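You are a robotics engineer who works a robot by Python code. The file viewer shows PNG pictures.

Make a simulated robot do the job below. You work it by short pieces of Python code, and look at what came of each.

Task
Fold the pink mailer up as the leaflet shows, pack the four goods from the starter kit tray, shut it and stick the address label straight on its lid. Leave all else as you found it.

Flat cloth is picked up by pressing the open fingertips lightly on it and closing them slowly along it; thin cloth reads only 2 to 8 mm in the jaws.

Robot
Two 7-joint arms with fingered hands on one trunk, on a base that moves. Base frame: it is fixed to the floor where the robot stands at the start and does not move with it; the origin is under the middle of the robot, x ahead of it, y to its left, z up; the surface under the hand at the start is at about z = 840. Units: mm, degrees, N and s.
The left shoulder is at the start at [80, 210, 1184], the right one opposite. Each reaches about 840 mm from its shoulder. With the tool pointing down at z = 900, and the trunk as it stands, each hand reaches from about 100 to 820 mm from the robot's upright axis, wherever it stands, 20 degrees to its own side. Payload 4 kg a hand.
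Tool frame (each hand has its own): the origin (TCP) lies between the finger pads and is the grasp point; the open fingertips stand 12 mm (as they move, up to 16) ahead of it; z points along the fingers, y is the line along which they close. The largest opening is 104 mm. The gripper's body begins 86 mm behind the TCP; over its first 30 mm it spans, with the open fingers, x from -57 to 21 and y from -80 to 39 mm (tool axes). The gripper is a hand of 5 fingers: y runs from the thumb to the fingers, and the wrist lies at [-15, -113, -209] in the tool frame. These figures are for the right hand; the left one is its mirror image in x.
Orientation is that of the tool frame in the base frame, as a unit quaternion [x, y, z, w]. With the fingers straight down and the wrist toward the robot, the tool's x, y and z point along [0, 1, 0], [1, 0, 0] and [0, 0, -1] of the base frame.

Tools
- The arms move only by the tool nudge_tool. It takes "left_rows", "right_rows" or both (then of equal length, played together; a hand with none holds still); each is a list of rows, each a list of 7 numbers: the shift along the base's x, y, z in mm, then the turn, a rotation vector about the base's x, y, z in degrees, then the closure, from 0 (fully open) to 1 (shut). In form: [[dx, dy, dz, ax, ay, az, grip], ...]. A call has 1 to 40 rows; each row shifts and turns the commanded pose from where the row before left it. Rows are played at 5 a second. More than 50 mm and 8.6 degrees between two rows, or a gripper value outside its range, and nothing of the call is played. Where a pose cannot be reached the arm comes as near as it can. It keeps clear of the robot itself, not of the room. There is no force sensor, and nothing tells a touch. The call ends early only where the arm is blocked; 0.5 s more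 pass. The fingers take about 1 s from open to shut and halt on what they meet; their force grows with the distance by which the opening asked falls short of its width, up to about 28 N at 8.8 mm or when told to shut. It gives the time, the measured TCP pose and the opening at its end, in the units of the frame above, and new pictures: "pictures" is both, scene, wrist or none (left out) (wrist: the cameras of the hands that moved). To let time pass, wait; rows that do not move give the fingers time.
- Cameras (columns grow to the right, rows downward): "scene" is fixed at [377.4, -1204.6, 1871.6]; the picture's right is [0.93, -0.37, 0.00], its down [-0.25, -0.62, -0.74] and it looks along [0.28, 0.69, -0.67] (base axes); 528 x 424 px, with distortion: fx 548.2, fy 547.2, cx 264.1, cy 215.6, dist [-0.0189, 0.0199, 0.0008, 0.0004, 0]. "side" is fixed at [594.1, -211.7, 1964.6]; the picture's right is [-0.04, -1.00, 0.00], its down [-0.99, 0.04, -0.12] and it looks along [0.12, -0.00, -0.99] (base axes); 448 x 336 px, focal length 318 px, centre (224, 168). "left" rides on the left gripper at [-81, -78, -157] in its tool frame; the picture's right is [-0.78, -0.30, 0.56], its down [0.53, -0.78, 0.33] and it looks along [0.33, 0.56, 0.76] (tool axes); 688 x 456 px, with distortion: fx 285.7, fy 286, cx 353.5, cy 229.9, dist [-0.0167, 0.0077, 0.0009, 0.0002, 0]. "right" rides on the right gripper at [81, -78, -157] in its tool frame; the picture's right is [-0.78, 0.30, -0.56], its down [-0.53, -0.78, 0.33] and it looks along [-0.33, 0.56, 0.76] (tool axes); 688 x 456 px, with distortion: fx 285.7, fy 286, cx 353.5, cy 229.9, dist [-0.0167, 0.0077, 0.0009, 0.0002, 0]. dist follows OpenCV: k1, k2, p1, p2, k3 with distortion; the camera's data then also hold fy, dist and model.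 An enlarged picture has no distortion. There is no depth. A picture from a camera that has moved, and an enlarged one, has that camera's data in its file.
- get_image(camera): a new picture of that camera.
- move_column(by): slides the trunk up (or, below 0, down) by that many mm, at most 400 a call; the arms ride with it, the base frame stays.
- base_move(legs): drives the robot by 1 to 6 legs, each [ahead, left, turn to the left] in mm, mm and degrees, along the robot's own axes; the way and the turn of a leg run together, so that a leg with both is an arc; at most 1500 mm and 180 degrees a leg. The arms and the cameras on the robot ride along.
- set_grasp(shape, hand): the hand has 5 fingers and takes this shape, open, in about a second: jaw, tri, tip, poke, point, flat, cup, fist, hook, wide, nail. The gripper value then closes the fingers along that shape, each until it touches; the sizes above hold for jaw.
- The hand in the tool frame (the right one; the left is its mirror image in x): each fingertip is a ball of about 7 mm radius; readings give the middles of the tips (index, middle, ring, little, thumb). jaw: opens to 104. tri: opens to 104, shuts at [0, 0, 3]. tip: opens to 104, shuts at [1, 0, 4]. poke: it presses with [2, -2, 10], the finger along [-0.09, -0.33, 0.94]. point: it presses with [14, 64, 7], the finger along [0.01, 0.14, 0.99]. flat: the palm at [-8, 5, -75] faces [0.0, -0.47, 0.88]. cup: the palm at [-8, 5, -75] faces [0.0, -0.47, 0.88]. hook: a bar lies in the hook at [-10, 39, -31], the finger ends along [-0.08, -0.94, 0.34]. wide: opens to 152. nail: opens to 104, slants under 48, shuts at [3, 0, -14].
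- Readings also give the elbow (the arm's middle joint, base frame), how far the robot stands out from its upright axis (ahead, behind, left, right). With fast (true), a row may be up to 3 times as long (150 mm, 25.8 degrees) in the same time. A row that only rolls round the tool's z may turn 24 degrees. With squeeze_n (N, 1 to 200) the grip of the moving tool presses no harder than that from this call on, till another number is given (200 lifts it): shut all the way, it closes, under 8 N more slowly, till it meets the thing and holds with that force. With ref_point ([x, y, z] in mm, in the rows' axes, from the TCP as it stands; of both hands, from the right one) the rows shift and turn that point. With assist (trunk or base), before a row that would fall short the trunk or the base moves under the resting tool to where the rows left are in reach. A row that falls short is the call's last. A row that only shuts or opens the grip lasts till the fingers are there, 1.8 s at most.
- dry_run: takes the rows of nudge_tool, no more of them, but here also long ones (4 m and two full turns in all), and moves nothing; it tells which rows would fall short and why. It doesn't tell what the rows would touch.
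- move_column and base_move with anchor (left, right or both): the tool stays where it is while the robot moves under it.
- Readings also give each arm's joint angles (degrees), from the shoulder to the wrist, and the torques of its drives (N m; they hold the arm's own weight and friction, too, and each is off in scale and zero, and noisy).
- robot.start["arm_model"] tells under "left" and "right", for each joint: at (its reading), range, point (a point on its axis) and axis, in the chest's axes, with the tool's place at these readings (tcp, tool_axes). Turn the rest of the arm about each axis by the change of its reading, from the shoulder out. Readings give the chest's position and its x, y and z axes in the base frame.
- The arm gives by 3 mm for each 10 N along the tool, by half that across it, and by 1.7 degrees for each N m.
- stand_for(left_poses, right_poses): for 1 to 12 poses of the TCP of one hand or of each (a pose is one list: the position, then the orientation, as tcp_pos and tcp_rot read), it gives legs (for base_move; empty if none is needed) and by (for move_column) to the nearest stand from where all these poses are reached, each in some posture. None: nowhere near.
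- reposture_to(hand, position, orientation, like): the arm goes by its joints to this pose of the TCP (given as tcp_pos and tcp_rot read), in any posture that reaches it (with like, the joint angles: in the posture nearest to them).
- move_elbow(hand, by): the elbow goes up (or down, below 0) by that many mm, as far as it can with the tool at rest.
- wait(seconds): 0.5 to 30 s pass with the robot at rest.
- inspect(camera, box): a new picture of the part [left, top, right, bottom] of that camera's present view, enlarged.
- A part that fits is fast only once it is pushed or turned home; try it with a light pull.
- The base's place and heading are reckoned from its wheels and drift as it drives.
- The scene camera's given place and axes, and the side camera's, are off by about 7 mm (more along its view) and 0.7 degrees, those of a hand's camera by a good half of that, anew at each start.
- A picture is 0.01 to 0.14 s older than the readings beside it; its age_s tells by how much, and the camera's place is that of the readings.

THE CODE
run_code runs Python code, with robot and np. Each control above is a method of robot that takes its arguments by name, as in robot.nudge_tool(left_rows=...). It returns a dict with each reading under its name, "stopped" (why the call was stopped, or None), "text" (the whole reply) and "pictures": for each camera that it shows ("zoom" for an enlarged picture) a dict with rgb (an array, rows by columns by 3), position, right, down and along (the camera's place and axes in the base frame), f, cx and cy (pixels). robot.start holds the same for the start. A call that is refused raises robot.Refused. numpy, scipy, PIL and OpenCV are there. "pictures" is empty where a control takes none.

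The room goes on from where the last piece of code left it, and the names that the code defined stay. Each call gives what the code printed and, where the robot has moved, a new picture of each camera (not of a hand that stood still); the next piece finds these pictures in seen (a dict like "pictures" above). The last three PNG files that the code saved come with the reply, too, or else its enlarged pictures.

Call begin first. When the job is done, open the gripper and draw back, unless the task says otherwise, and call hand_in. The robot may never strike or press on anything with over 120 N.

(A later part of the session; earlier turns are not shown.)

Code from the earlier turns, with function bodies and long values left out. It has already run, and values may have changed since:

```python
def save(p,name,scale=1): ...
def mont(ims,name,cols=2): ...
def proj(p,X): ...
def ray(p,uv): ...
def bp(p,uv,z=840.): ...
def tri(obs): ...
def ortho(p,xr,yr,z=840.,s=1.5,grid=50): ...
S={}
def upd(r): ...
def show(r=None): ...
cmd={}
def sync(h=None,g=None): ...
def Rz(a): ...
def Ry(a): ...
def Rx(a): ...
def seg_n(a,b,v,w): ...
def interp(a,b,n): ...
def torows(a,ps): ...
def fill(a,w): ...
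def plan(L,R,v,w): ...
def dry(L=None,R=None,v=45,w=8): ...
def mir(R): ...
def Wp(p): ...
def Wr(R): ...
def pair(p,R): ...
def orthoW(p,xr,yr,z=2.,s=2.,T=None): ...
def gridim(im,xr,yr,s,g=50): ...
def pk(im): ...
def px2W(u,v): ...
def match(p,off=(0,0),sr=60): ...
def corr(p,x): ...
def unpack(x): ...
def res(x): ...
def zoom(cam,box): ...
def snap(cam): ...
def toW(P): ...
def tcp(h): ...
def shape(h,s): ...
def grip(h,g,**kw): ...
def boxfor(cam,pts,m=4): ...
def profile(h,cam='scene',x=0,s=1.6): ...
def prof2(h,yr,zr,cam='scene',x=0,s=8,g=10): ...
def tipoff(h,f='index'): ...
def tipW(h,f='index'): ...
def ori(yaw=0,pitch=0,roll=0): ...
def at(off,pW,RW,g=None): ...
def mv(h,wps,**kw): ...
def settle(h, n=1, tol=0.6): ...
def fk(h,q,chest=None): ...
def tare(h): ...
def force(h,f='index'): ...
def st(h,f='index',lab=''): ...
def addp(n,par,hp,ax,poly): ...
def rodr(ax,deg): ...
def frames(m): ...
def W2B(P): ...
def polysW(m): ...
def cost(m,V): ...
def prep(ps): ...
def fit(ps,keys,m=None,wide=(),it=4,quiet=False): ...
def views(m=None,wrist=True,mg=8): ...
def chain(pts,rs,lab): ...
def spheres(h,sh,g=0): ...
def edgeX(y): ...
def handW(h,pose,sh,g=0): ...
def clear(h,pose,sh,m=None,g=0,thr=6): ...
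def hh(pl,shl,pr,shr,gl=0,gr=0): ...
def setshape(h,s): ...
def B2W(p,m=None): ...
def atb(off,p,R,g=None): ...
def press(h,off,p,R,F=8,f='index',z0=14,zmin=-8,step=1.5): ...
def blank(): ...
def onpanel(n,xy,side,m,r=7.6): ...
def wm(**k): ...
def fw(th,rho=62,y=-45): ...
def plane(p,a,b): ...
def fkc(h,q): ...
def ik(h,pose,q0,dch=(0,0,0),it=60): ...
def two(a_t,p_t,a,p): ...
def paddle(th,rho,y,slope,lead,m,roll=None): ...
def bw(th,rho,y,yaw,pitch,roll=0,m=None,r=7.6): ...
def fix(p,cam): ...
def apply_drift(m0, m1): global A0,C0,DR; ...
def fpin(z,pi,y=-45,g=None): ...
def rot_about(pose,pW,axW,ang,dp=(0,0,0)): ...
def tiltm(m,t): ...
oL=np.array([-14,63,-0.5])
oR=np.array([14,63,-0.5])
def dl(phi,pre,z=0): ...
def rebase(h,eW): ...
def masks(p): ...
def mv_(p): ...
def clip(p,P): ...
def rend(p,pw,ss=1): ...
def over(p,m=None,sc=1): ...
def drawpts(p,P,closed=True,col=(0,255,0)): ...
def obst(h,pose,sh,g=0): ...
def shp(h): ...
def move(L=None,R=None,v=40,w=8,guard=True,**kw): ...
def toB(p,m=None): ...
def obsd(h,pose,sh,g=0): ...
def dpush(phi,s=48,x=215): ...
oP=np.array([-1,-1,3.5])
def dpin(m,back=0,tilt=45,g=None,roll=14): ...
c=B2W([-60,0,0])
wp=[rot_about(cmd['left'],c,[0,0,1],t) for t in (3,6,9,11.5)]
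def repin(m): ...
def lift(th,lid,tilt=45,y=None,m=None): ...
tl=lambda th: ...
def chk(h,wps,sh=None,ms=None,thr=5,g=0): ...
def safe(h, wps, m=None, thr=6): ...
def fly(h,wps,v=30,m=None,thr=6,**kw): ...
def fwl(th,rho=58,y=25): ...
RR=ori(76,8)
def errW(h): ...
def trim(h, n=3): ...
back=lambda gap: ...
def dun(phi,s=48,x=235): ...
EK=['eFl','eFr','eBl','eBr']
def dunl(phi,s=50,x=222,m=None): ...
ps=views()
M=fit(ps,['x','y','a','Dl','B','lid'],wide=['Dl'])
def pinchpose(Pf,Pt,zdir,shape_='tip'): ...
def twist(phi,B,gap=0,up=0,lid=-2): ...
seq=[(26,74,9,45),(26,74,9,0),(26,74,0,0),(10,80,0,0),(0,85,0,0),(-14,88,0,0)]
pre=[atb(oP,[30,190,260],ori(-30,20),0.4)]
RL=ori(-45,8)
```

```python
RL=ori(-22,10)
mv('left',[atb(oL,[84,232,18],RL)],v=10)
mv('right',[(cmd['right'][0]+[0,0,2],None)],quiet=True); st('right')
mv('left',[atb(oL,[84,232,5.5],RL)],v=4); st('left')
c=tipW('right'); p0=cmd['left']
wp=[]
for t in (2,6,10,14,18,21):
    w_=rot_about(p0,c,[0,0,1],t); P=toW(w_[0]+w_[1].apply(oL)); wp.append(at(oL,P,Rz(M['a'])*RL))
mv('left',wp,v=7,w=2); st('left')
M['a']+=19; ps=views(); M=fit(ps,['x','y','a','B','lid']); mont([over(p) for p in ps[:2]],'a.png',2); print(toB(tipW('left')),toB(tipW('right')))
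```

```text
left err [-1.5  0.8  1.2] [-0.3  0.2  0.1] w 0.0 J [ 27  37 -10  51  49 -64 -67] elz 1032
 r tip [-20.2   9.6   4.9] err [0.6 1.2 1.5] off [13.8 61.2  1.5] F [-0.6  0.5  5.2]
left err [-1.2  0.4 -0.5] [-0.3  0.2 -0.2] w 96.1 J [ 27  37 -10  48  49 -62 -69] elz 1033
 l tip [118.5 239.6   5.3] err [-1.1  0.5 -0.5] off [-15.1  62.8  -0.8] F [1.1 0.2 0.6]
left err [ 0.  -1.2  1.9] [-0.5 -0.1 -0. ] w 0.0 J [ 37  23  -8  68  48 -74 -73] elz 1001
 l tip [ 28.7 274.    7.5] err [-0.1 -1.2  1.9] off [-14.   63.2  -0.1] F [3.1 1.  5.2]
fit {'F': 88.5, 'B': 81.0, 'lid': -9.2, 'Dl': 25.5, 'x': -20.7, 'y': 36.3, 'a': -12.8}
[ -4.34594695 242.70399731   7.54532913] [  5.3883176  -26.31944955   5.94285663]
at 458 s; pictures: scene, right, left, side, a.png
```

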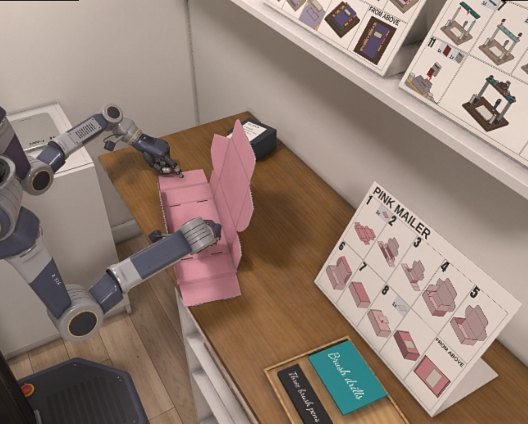

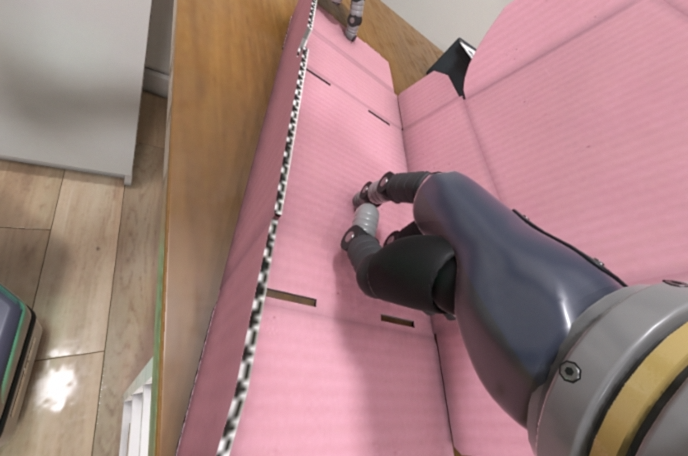

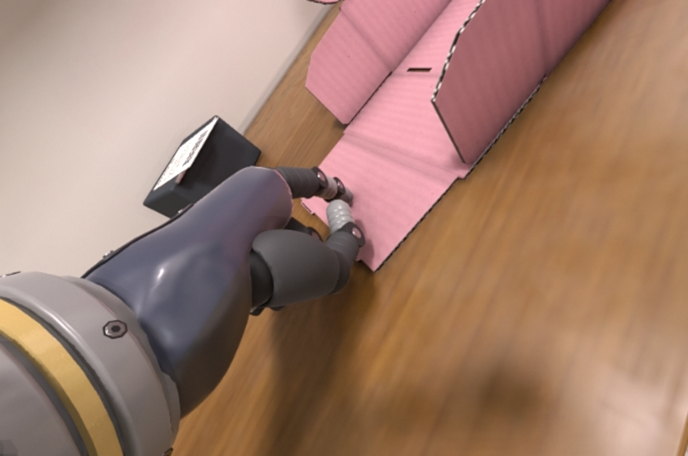

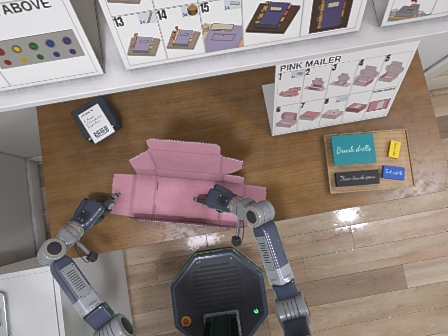

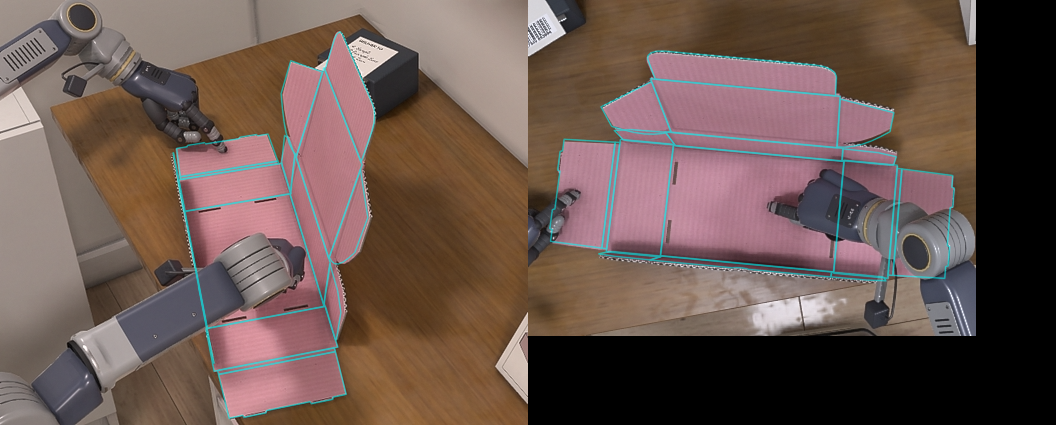

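```python
move(L=[(cmd['left'][0]+[0,0,40],None),at(oL,[-40,250,150],ori(-25,10))],R=[(cmd['right'][0]+[0,0,40],None),atb(oR,[0,-40,140],RR)],v=20,quiet=True)
fly('right',[atb(oR,[-10,-200,160],ori(60,12))])
setshape('left','jaw'); grip('left',0.55)
ps=views(); M=fit(ps,['x','y','a','B','lid','F',{'B':1,'lid':-1.5}])
oJL=np.array([3,-1.5,3.])
def fpinl(z,pi=0,y=35,g=None): return atb(oJL,[-75.5-z*np.cos(np.radians(M['F'])),y,z],ori(0,pi),g)
fly('left',[fpinl(150,5,y=150),fpinl(130),fpinl(95)],thr=4); print(trim('left'))
mv('left',[fpinl(42)],v=15); grip('left',1,squeeze_n=25); print(S['left_fingertips'])
ps=views(); M=fit(ps,['x','y','a'])
p=toW(cmd['left'][0]+cmd['left'][1].apply(oJL)); a0=M['a']
mv('left',[at(oJL,p+[-20,-12,1],ori(-6,0)),at(oJL,p+[-45,-25,1],ori(3,0))],v=5,w=1.5)
M.update(x=M['x']-40,y=M['y']-10,a=0)
ps=views(); M=fit(ps,['x','y','a','F']); mont([over(p) for p in ps[:2]],'a.png',2)
```

```text
right err [-2.1 -1.9 -0.8] [0.1 0.1 0.3] w 96.0 J [ 43  14 -18 110  51 -98 -52] elz 987
fit {'F': 88.2, 'B': 75.5, 'lid': -1.5, 'Dl': 25.5, 'x': -21.5, 'y': 35.8, 'a': -12.6}
left err [-0.9  0.5 -1.9] [-0.2  0.2  0.1] w 47.6 J [  8  10 -30 111  -1 -83  10] elz 982
[ 0.5 -0.1 -0.6]
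left err [-0.9  0.1 -0.1] [-0.2  0.2  0.1] w 47.6 J [  9   4 -29 105  -3 -72   8] elz 981
[[-12.4, 2.8, 3.2], [10.0, 2.7, 3.9], [26.7, 3.0, -0.1], [43.4, 2.2, -12.2], [-2.0, -9.7, 3.0]]
fit {'F': 88.2, 'B': 75.5, 'lid': -1.5, 'Dl': 25.5, 'x': -20.5, 'y': 36.8, 'a': -9.5}
left err [-1.5 -0.6 -0.5] [-0.2 -0.  -0.1] w 0.0 J [  2   0 -35 109 -21 -78  35] elz 984
fit {'F': 89.5, 'B': 75.5, 'lid': -1.5, 'Dl': 25.5, 'x': -51.5, 'y': 48.0, 'a': 16.8}
at 476 s; pictures: scene, right, left, side, a.png
```

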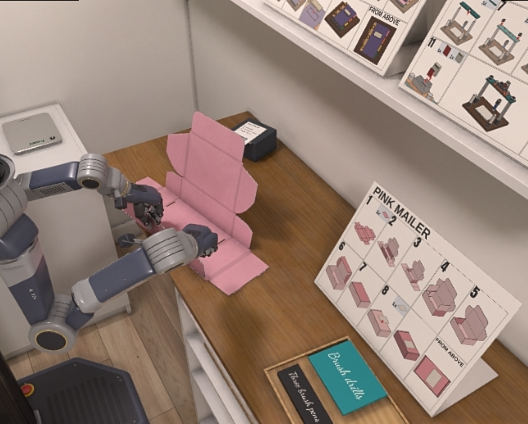

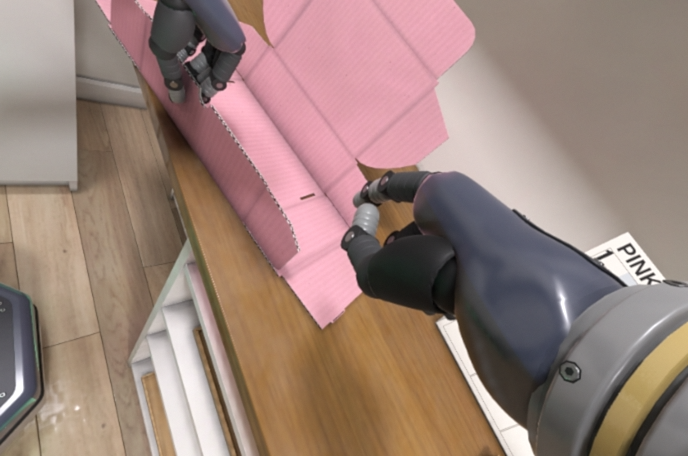

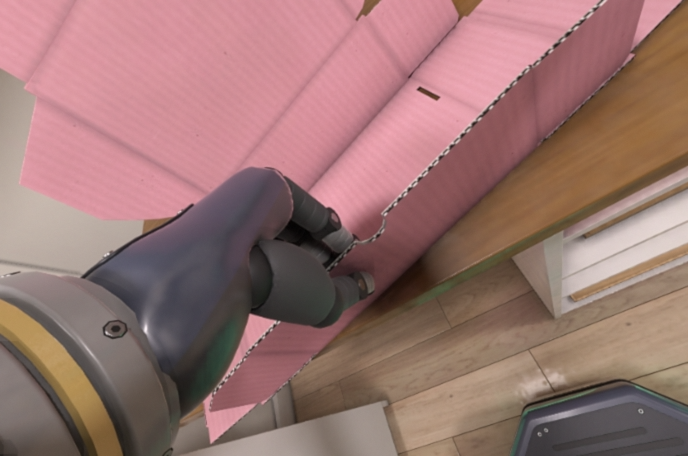

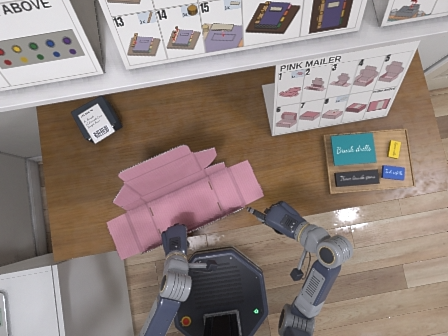

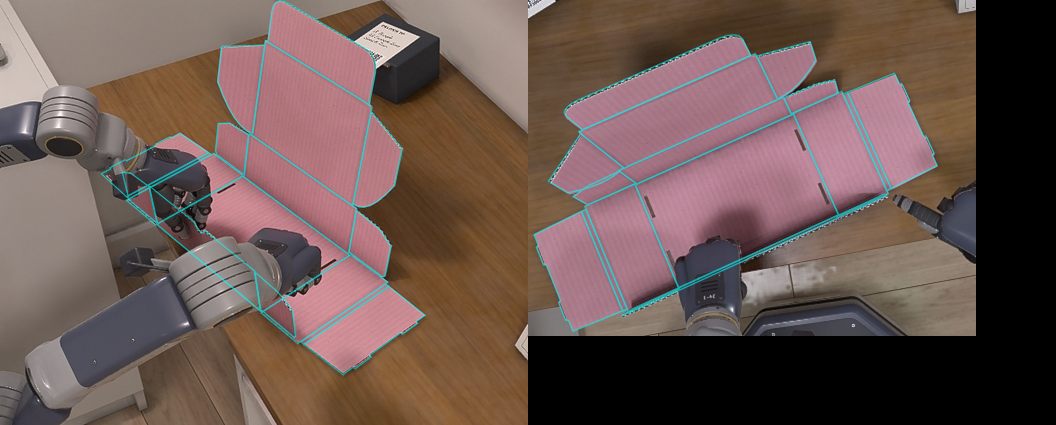

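```python
grip('left',0.55); mv('left',[(cmd['left'][0]+[0,0,75],None)],v=15,quiet=True)
ps=views(); M=fit(ps,['x','y','a','B','lid','F',{'B':1,'lid':-1.5}])
fly('left',[atb(oJL,[-60,180,200],ori(-35,10))])
RR=ori(62,8); HP=[0,-20]
fly('right',[atb(oR,[-10,-120,140],ori(50,12)),atb(oR,HP+[90],RR),atb(oR,HP+[25],RR)]); print(trim('right'))
zR=press('right',oR,HP,RR,F=12)
setshape('left','tip')
def twist(phi,B,gap=0,up=0,lid=-2,out=0):
    m=wm(Dl=phi,B=B,lid=lid); Rl=frames(m)['lid'][0]; u=Rl[:,0]
    Pi=onpanel('lid',(279,100+out),-1,m,7.4+gap)+up*u; Pt=onpanel('Dl',(256,157+out),1,m,7.6+gap)+up*u
    Pf,Pt=np.array(Pi,float),np.array(Pt,float); d=np.linalg.norm(Pf-Pt); g=float(np.clip((117-d)/100,0,1))
    R=two((0,1,0),(0,0,1),Pf-Pt,-u+0.12*Rl[:,2])
    return at(np.array([0,-0.6,3.4]),(Pf+Pt)/2,R,g)
B_=M['B']
seq=[(26,B_,14,50,-2,6),(26,B_,14,0,-2,4),(26,B_,3,0),(10,80,0,0),(0,85,0,0),(-14,88,0,0)]
chk('left',[twist(*s) for s in seq],ms=[wm(Dl=s[0],B=s[1],lid=-2) for s in seq])
pre=[atb(oP,[60,200,290],ori(-50,20),0.4)]
print(dry(L=pre+[twist(*s) for s in seq])[:400])
```

```text
fit {'F': 88.5, 'B': 76.0, 'lid': -0.6, 'Dl': 25.5, 'x': -51.5, 'y': 49.0, 'a': 16.5}
left err [-1.3 -1.   0.3] [ 0.3 -0.2  0.3] w 46.3 J [  27    4  -10  138   26 -100  -21] elz 980
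right err [-0.   0.3 -1.3] [0.  0.2 0.3] w 96.0 J [ 17  27 -33  71  56 -75 -68] elz 1011
[ 0.3 -0.3 -1. ]
press z=-4.5 r tip [-44.8  31.9   6. ] err [0.1 0.2 8.5] off [13.6 65.3 -0.4] F [-2.  -2.9 13.1]
0  |  
1 T/i1:4 T/i0:4 |  
2 lid/i2:-3 T/i2:-2 T/i1:-2 Dl/i2:-0 Dl/t2:2 lid/i1:3 T/i0:3 |  
3 lid/i2:-4 Dl/i2:-2 T/i2:-2 Dl/t2:-1 T/i1:1 lid/i1:3 |  
4 lid/i2:-3 Dl/i2:-2 Dl/t2:-1 T/i2:-1 T/i1:2 lid/i1:4 |  
5 lid/i2:-1 Dl/t2:-1 Dl/i2:-1 T/i2:1 T/i1:3 |  
every row is in reach
left fingertips at the last pose, as now bent (base frame): [[641.0, 19.0, 1057.0], [624.0, 95.0, 1077.0], [638.0, 106.0, 1080.0], [649.0, 115.0, 1084.0], [593.0, 117.0, 1014.0]]
at 492 s; pictures: scene, right, left, side, 854_zoom.png, 855_zoom.png
```

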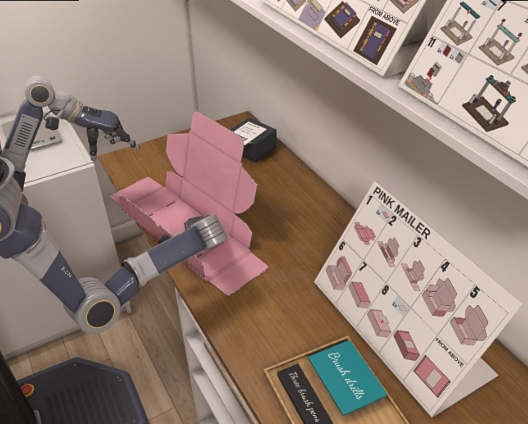

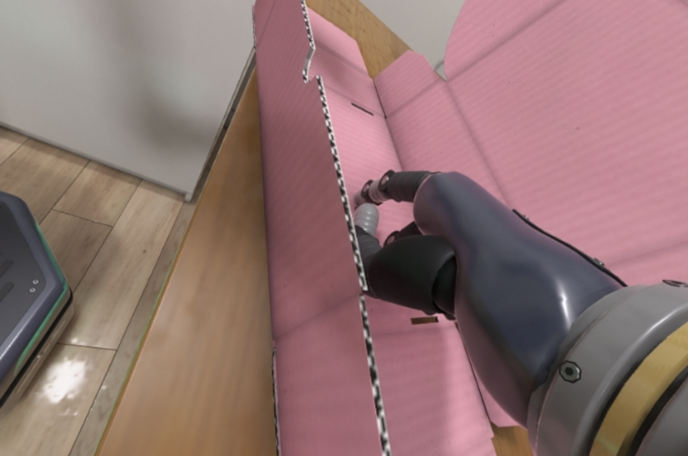

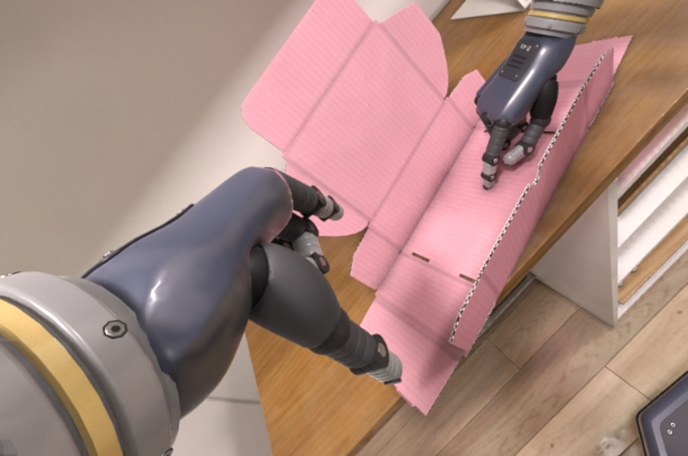

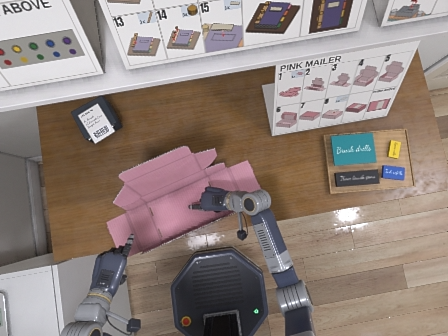

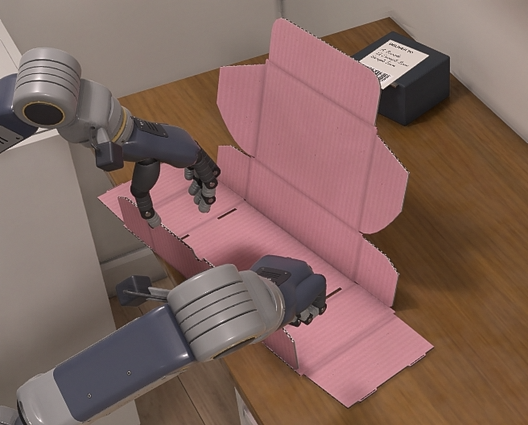

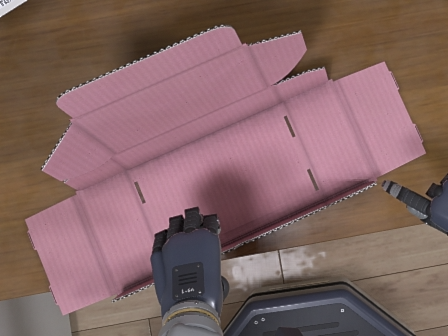

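```python
fly('left',[atb(oP,[-10,230,260],ori(-45,20),0.3)]+pre+[twist(*seq[0])],thr=4); print(trim('left'))
mv('left',[twist(*s) for s in seq[1:]],v=6,w=3)
mm=wm(Dl=-14,B=88,lid=-2); ps=views(mm); M2=fit(ps,['Dl','B','lid',{'B':1,'lid':-1.5}],m=mm); a=[over(p,M2) for p in ps[:2]]
mv('left',[twist(5,89,0,0),twist(12,89,9,0,-2,3),twist(12,89,12,50,-2,6)],v=8,w=3,quiet=True)
ps=views(M2); M=fit(ps,['x','y','a','Dl','B','lid',{'B':1,'lid':-1.5}],m=M2); mont(a+[over(p) for p in ps[:2]],'a.png',2)
```

```text
left err [-0.1  2.1 -1.4] [ 0.   0.  -0.1] w 66.2 J [ 21  46 -13  88  34 -96  -5] elz 1056
[-0.7  1.1 -0.7]
left err [-0.9 -1.3  1.4] [-0.1  0.1  0.2] w 47.0 J [  26   48   -9   63   70 -106  -63] elz 1064
fit {'F': 88.5, 'B': 88.5, 'lid': -1.0, 'Dl': -15.2, 'x': -51.5, 'y': 49.0, 'a': 16.5}
fit {'F': 88.5, 'B': 89.0, 'lid': -1.8, 'Dl': -1.5, 'x': -51.0, 'y': 49.5, 'a': 16.5}
at 509 s; pictures: scene, right, left, side, a.png
```

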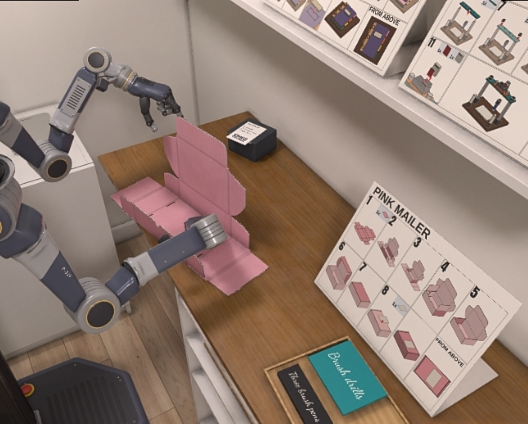

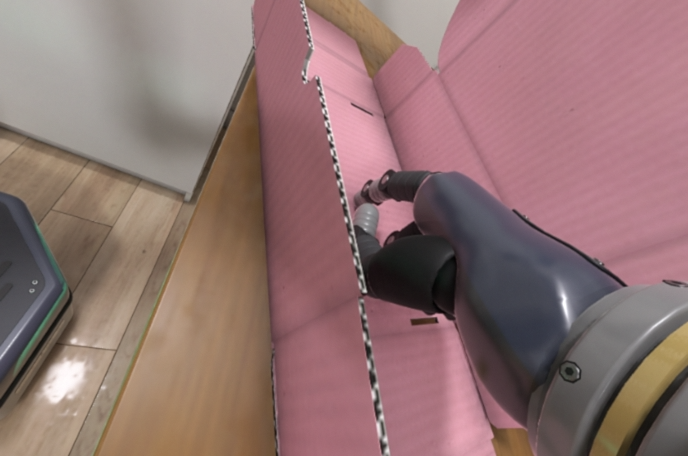

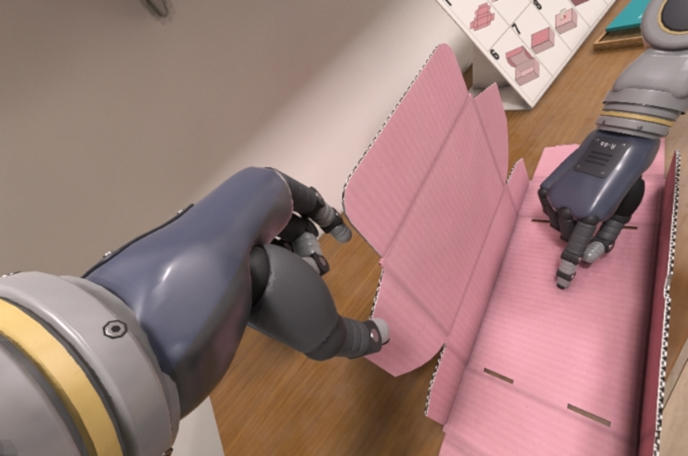

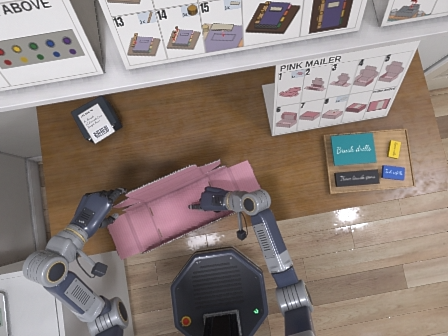

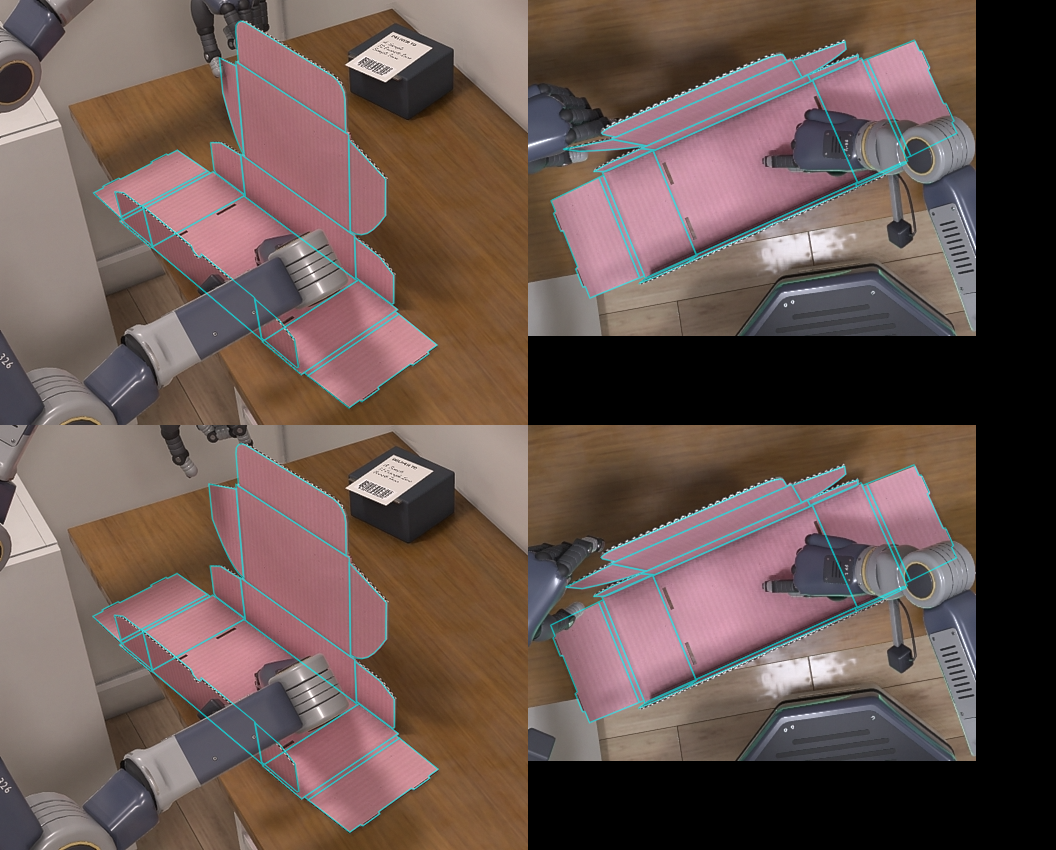

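```python
def ear(h,n,phi,R,s=54,z=24):
    sg=1 if n[-1]=='l' else -1; x=(75.5+z)*(1 if n[1]=='B' else -1)
    return at(oL if h=='left' else oR,onpanel(n,(x,sg*(115.3+s)),-1,wm(**{n:phi})),Rz(M['a'])*R)
fly('left',[atb(oP,[40,250,230],ori(-60,20),0)],thr=4)
setshape('left','point')
Rb=ori(-82,20); Rf=ori(-58,20)
phs=[-20,0,30,60,90,116]
chk('left',[ear('left','eBl',p,Rb) for p in phs],ms=[wm(eBl=max(p,0)) for p in phs])
chk('left',[ear('left','eFl',p,Rf) for p in phs],ms=[wm(eFl=max(p,0),eBl=80) for p in phs])
fly('left',[atb(oL,[95,215,110],Rb),atb(oL,[100,200,30],Rb),ear('left','eBl',-16,Rb)]); print(trim('left'))
mv('left',[ear('left','eBl',p,Rb) for p in range(0,117,13)]+[ear('left','eBl',116,Rb)],v=10)
ps=views(); M2=fit(ps,['eBl'],m=wm(eBl=114))
mv('left',[ear('left','eBl',p,Rb) for p in (100,85,70,55)]+[atb(oL,[10,200,60],Rb)],v=12,quiet=True)
ps=views(); M=fit(ps,['x','y','a','eBl','B','F'],m=wm(eBl=78)); mont([over(p) for p in ps[:3]],'a.png',2)
```

```text
left err [-1.2 -1.6  0.6] [ 0.  -0.3  0.2] w 91.0 J [  42   30   -2  103   62 -107  -49] elz 1012
0  |  
1 eBl/i1:-1 eBl/i2:-0 |  
2 eBl/i2:-0 |  
3 eBl/i2:-1 |  
4 eBl/i2:-1 |  
5 eBl/i2:-1 |  
0  |  
1 eFl/i2:-0 eFl/i1:4 |  
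2 eFl/i2:-1 |  
3 eFl/i2:-1 |  
4 eFl/i2:-1 |  
5 eFl/i2:-0 |  
left err [ 0.5 -0.4  1.5] [-0. -0. -0.] w 96.1 J [  36   36   -7   45   61  -91 -101] elz 1029
[ 0.4 -0.1  1.2]
left err [-1.7  0.3 -2.3] [-0.1 -0.  -0.1] w 0.2 J [ 33  18  -9  71  60 -89 -92] elz 993
fit {'F': 88.5, 'B': 89.0, 'lid': -1.8, 'eBl': 118.2, 'Dl': -1.5, 'x': -51.0, 'y': 49.5, 'a': 16.5}
fit {'F': 87.8, 'B': 87.0, 'lid': -1.8, 'eBl': 78.5, 'Dl': -1.5, 'x': -49.7, 'y': 48.5, 'a': 16.8}
at 524 s; pictures: scene, right, left, side, a.png
```

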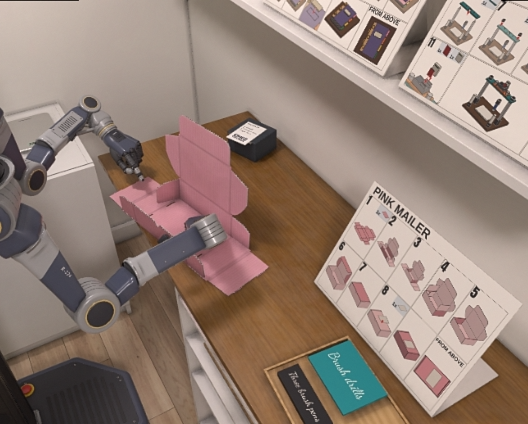

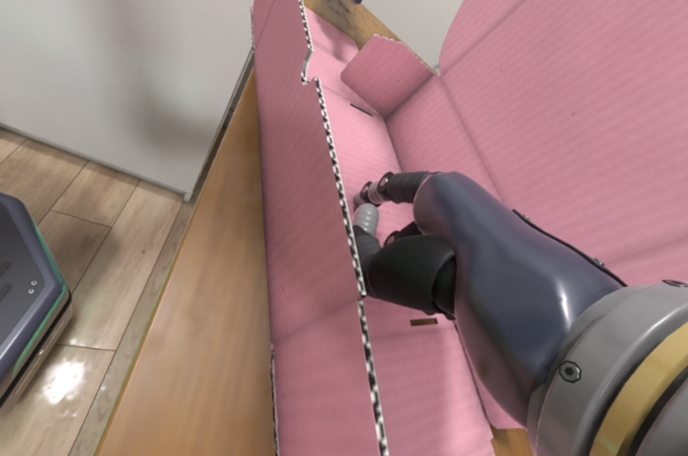

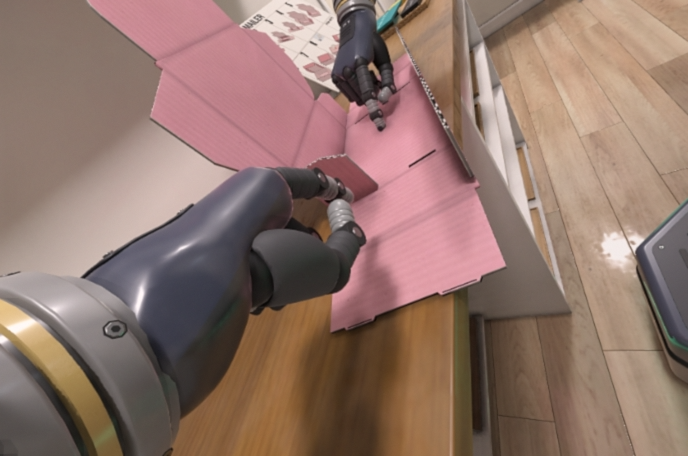

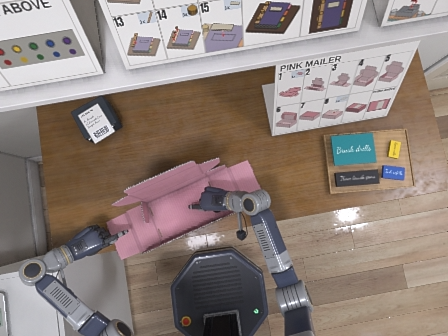

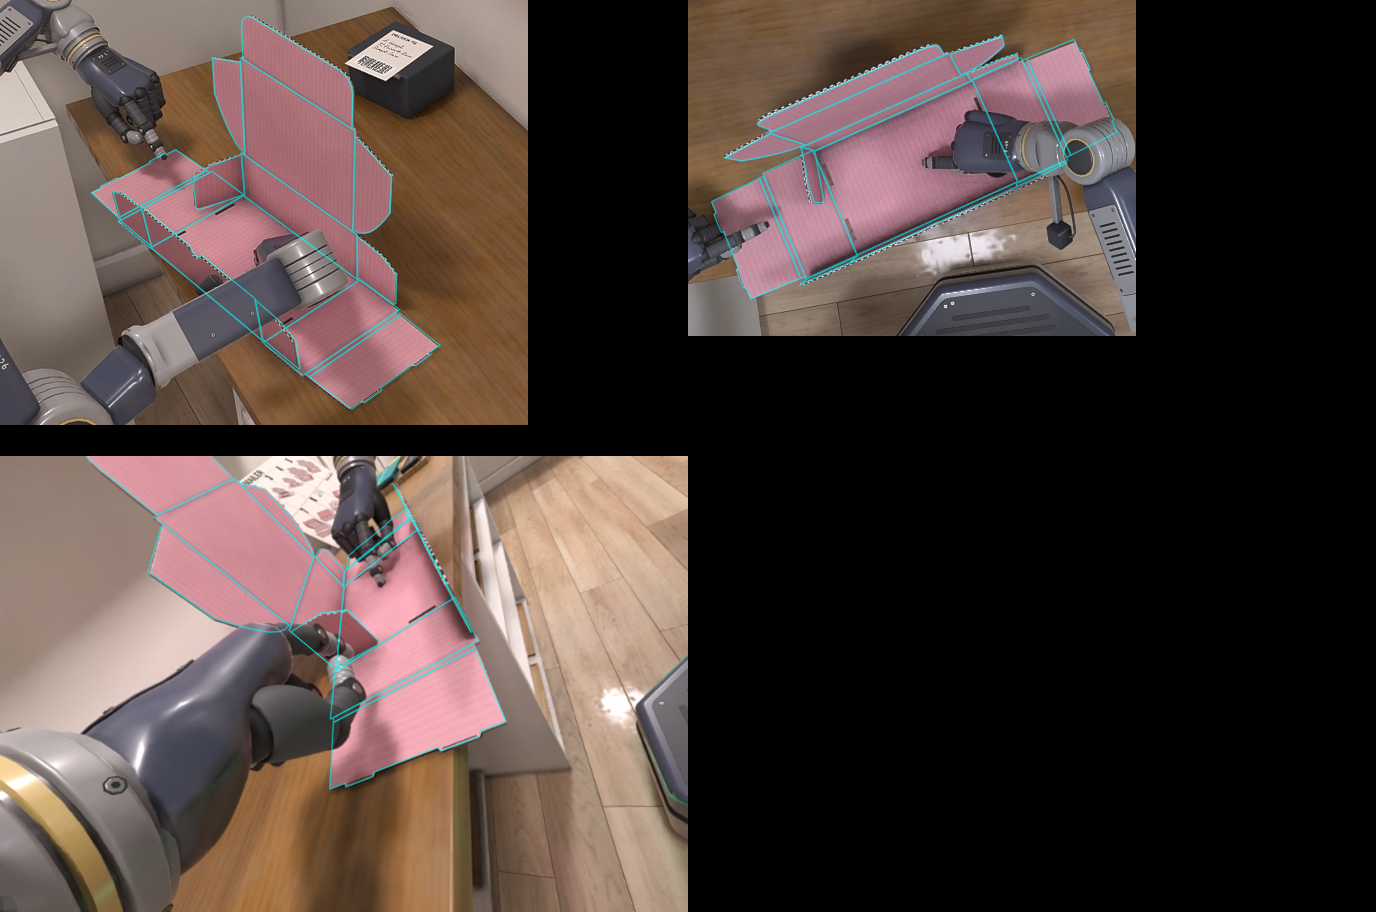

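```python
fly('left',[atb(oL,[-20,235,70],ori(-70,20)),atb(oL,[-100,215,50],Rf),ear('left','eFl',-18,Rf)]); print(trim('left'))
mv('left',[ear('left','eFl',p,Rf) for p in range(0,117,13)]+[ear('left','eFl',116,Rf)],v=10)
mv('left',[ear('left','eFl',p,Rf) for p in (100,85,70,55)]+[atb(oL,[-40,200,90],Rf)],v=12,quiet=True)
ps=views(); M=fit(ps,['x','y','a','eFl','B','F'],m=wm(eFl=78)); mont([over(p) for p in ps[:2]],'a.png',2)
```

```text
left err [-0.5 -1.6  0.3] [0.2 0.  0.1] w 0.2 J [ 55 -20  -2 105  56 -91 -97] elz 1010
[-0.7 -1.7  0.5]
left err [ 0.9  0.2 -1.6] [-0.3  0.2  0.1] w 96.2 J [ 45 -11 -15  99  53 -74 -81] elz 994
left err [1.6 3.4 0.1] [-0.1  0.   0.2] w 0.0 J [ 53  -3  -1 106  58 -99 -81] elz 983
fit {'F': 84.2, 'B': 87.0, 'lid': -1.8, 'eFl': 80.0, 'eBl': 78.5, 'Dl': -1.5, 'x': -50.0, 'y': 48.5, 'a': 16.8}
at 535 s; pictures: scene, right, left, side, a.png
```

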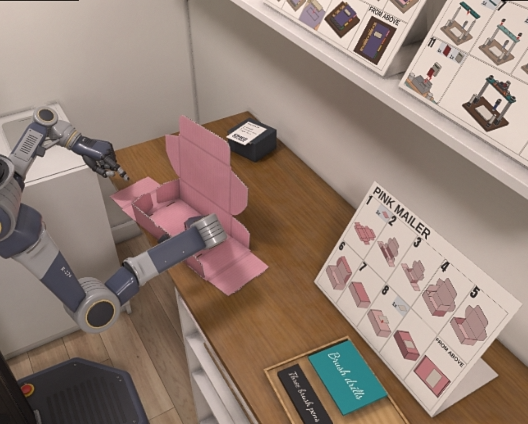

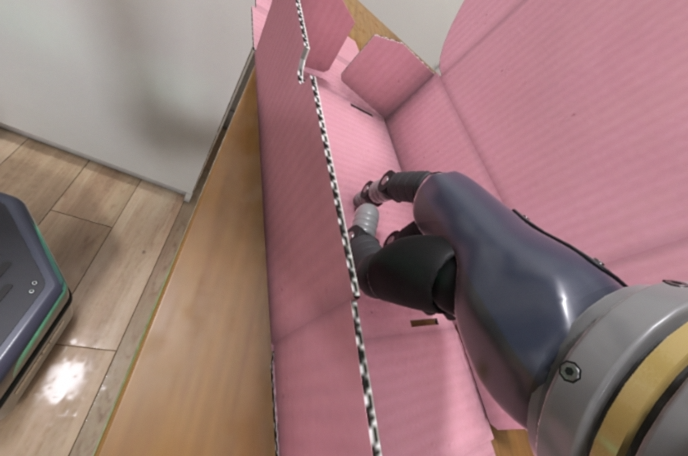

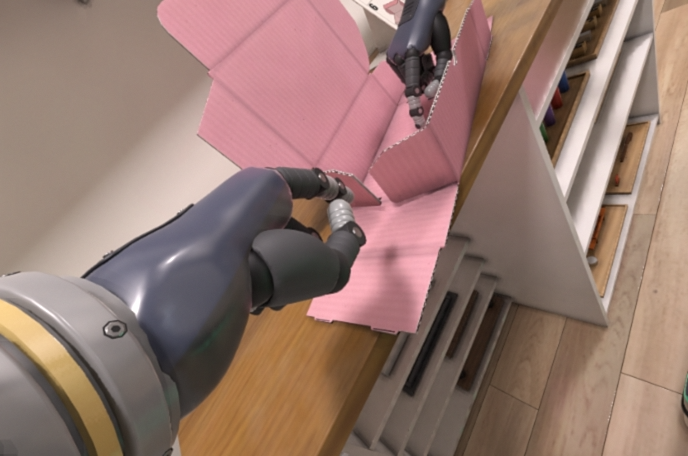

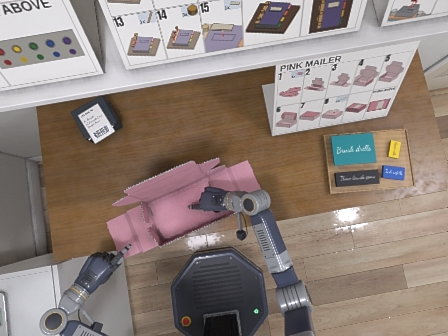

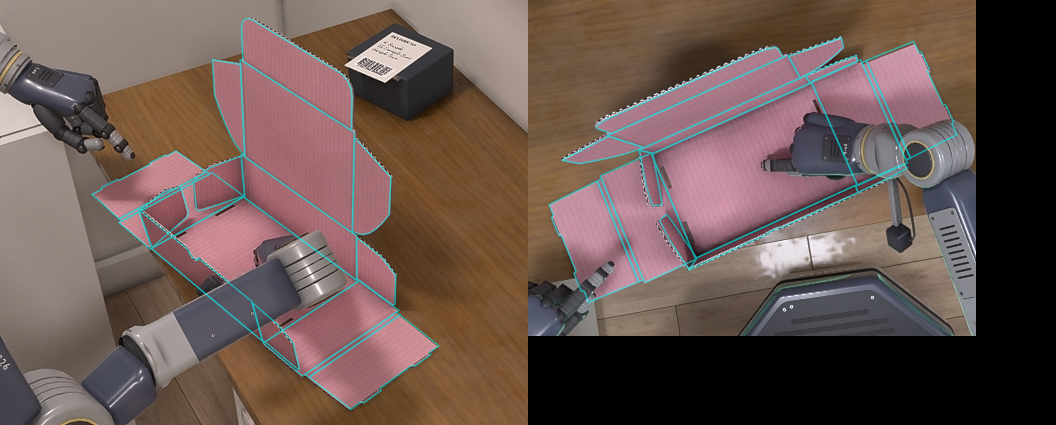

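```python
RLp=ori(-70,8)
fly('left',[atb(oL,[0,178,60],RLp),atb(oL,[0,178,22],RLp)]); print(trim('left'))
zL=press('left',oL,[0,178],RLp,F=3)
Rk=ori(97,5)
mv('right',[atb(oR,HP+[30],RR)],v=15,quiet=True)
fly('right',[atb(oR,[-30,-70,30],ori(85,6)),atb(oR,[-58,-90,14],Rk)],thr=3); print(trim('right'))
chk('right',[atb(oR,[-67,-90,13],Rk)])
mv('right',[atb(oR,[-67,-90,13],Rk)],v=4,quiet=True)
c=tipW('left'); p0=cmd['right']
mv('right',[rot_about(p0,c,[0,0,1],-t) for t in (3,6,9,12,14.5)],v=6,w=2)
mm=dict(M); v=Rz(-14).apply(np.array([M['x'],M['y'],0])-c*[1,1,0])+c; mm.update(x=v[0],y=v[1],a=M['a']-14)
ps=views(mm); M=fit(ps,['x','y','a','B','F'],m=mm); mont([over(p) for p in ps[:2]],'a.png',2)
```

```text
left err [ 0.6  3.7 -2. ] [-0.5 -0.  -0.1] w 0.0 J [ 48  10 -14  88  48 -94 -82] elz 985
[ 1.9  2.9 -1.1]
press z=3.0 l tip [-101.2  217.6    5.4] err [ 0.3 -1.4  3.2] off [-14.   62.8   0.2] F [-1.3  0.3  4.5]
right err [-1.9  2.7  0.7] [ 0.  -0.1 -0.1] w 95.9 J [ 16  28 -32  72  55 -76 -68] elz 1009
right err [1.5 1.4 0.8] [ 0.2  0.  -0. ] w 95.9 J [  16   45  -35   45   65  -96 -105] elz 1058
[1.1 0.3 0.9]
0 F/i2:2 eFr/t2:4 |  
right err [-1.   1.8  0.5] [ 0.2 -0.  -0.1] w 95.9 J [ 33  20 -37  80  54 -98 -89] elz 996
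fit {'F': 84.2, 'B': 86.0, 'lid': -1.8, 'eFl': 80.0, 'eBl': 78.5, 'Dl': -1.5, 'x': np.float64(-91.6), 'y': np.float64(42.1), 'a': 3.3}
at 550 s; pictures: scene, right, left, side, a.png
```

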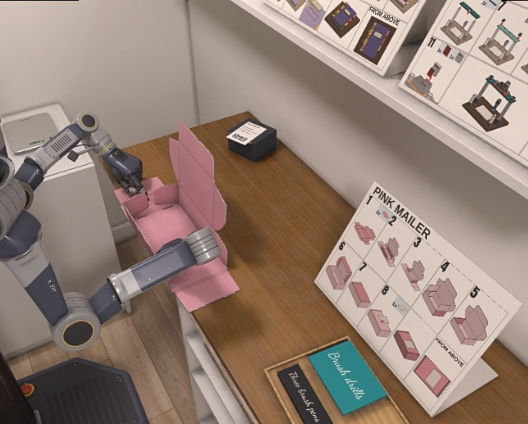

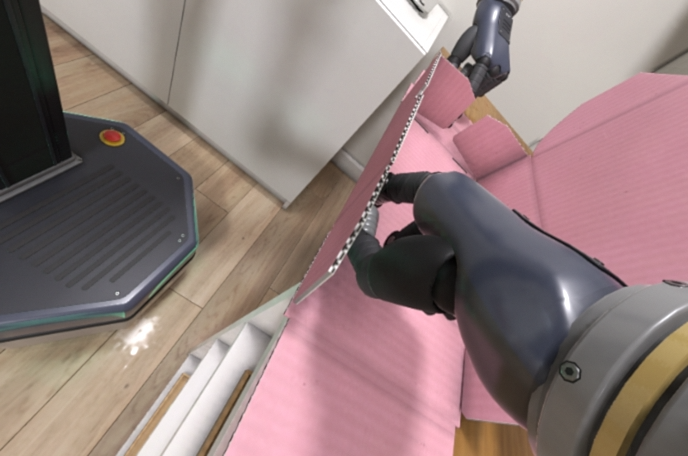

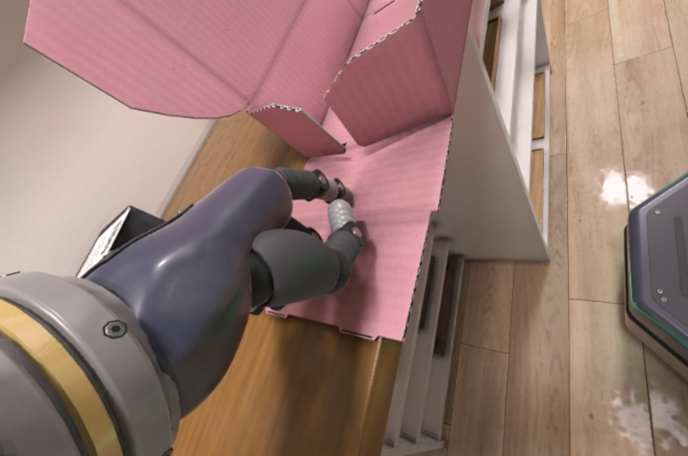

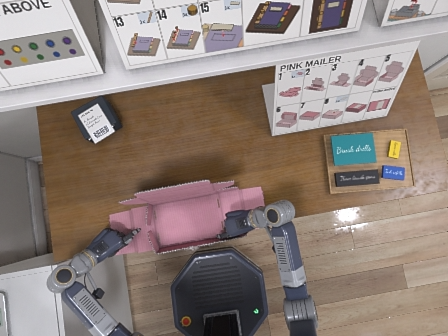

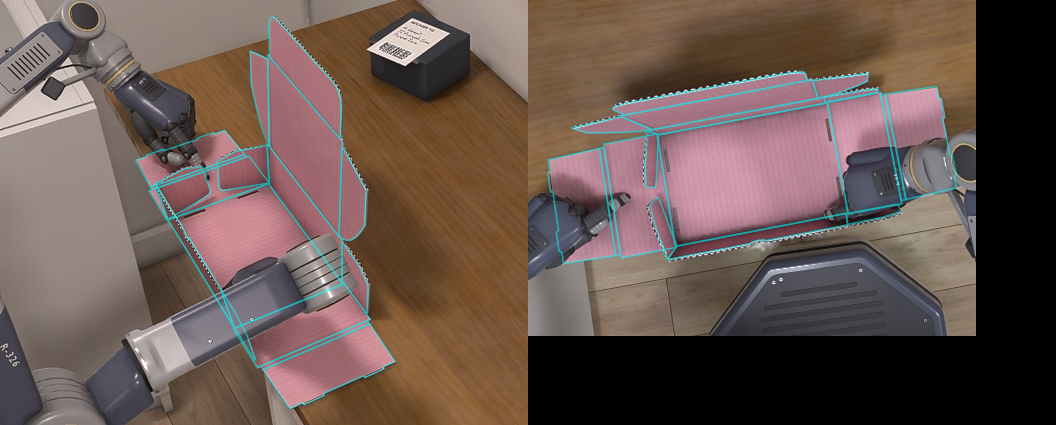

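```python
M={k:float(v) for k,v in M.items()}
mv('right',[atb(oR,[-45,-90,20],Rk)],v=8,quiet=True)
fly('right',[atb(oR,[-15,-170,60],ori(82,12)),atb(oR,[-10,-230,100],ori(75,20))],thr=4)
RLh=ori(-68,4); HL=[5,5]
print(clear('left',atb(oL,HL+[4],RLh),'point',thr=14))
mv('left',[atb(oL,[0,178,40],RLp)],v=15,quiet=True)
fly('left',[atb(oL,[0,170,110],RLh),atb(oL,HL+[110],RLh),atb(oL,HL+[25],RLh)]); print(trim('left'))
zL=press('left',oL,HL,RLh,F=12)
Rb=ori(82,20); Rf=ori(58,20)
fly('right',[atb(oR,[95,-230,90],Rb),atb(oR,[102,-200,30],Rb),ear('right','eBr',-16,Rb)]); print(trim('right'))
mv('right',[ear('right','eBr',p,Rb) for p in range(0,117,13)]+[ear('right','eBr',116,Rb)],v=10)
mv('right',[ear('right','eBr',p,Rb) for p in (100,85,70,55)]+[atb(oR,[10,-200,60],Rb)],v=12,quiet=True)
M['eBr']=79
fly('right',[atb(oR,[-20,-235,70],ori(70,20)),atb(oR,[-100,-215,50],Rf),ear('right','eFr',-18,Rf)]); print(trim('right'))
mv('right',[ear('right','eFr',p,Rf) for p in range(0,117,13)]+[ear('right','eFr',116,Rf)],v=10)
mv('right',[ear('right','eFr',p,Rf) for p in (100,85,70,55)]+[atb(oR,[-40,-210,90],Rf)],v=12,quiet=True)
ps=views(); M=fit(ps,['x','y','a','eFr','eBr','B','F','lid','Dr'],m=wm(eFr=78)); mont([over(p) for p in ps],'a.png',2)
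```

```text
right err [-1.7  0.9  1.4] [-0.2  0.1  0.2] w 0.0 J [  46   29  -21   72   68 -106  -89] elz 1013
base/i2:-3 table/i2:-1
left err [ 0.9 -3.7 -0.2] [ 0.2 -0.  -0.1] w 0.2 J [  46   19  -16   82   51 -102  -88] elz 990
left err [ 2.1 -3.2  0.8] [ 0.1  0.2 -0.1] w 0.2 J [ 24  10 -25  92  41 -82 -63] elz 983
[ 0.2 -2.9  0.5]
press z=-3.0 l tip [-87.3  48.5   4.8] err [-1.1  1.9  6.3] off [-13.7  64.2  -0.2] F [-1.2  1.7 13.5]
right err [ 0.7 -0.6  1.9] [-0.1  0.2  0.3] w 0.0 J [  22   51  -23   22   75  -87 -110] elz 1078
[0.8 0.8 0.7]
right err [-2.2 -0.6 -0.6] [-0.1  0.2 -0.2] w 0.0 J [ 27  28 -26  61  69 -88 -93] elz 1008
right err [-3.7  3.2 -1.7] [-0.1  0.  -0. ] w 96.2 J [ 57 -10 -17  98  53 -98 -98] elz 993
[-3.3  3.4 -1.2]
right err [ 1.4 -3.7  1.1] [-0. -0. -0.] w 96.2 J [ 45  -2 -28  93  55 -80 -83] elz 985
right err [ 2.4 -2.9  0. ] [-0. -0. -0.] w 96.2 J [  57   10  -23   94   62 -100  -82] elz 985
fit {'F': 85.2, 'B': 86.0, 'lid': -0.8, 'eFl': 80.0, 'eBl': 78.5, 'Dl': -1.5, 'eFr': 71.8, 'eBr': 81.5, 'Dr': -0.2, 'x': -92.6, 'y': 41.4, 'a': 3.0}
at 588 s; pictures: scene, right, left, side, a.png
```

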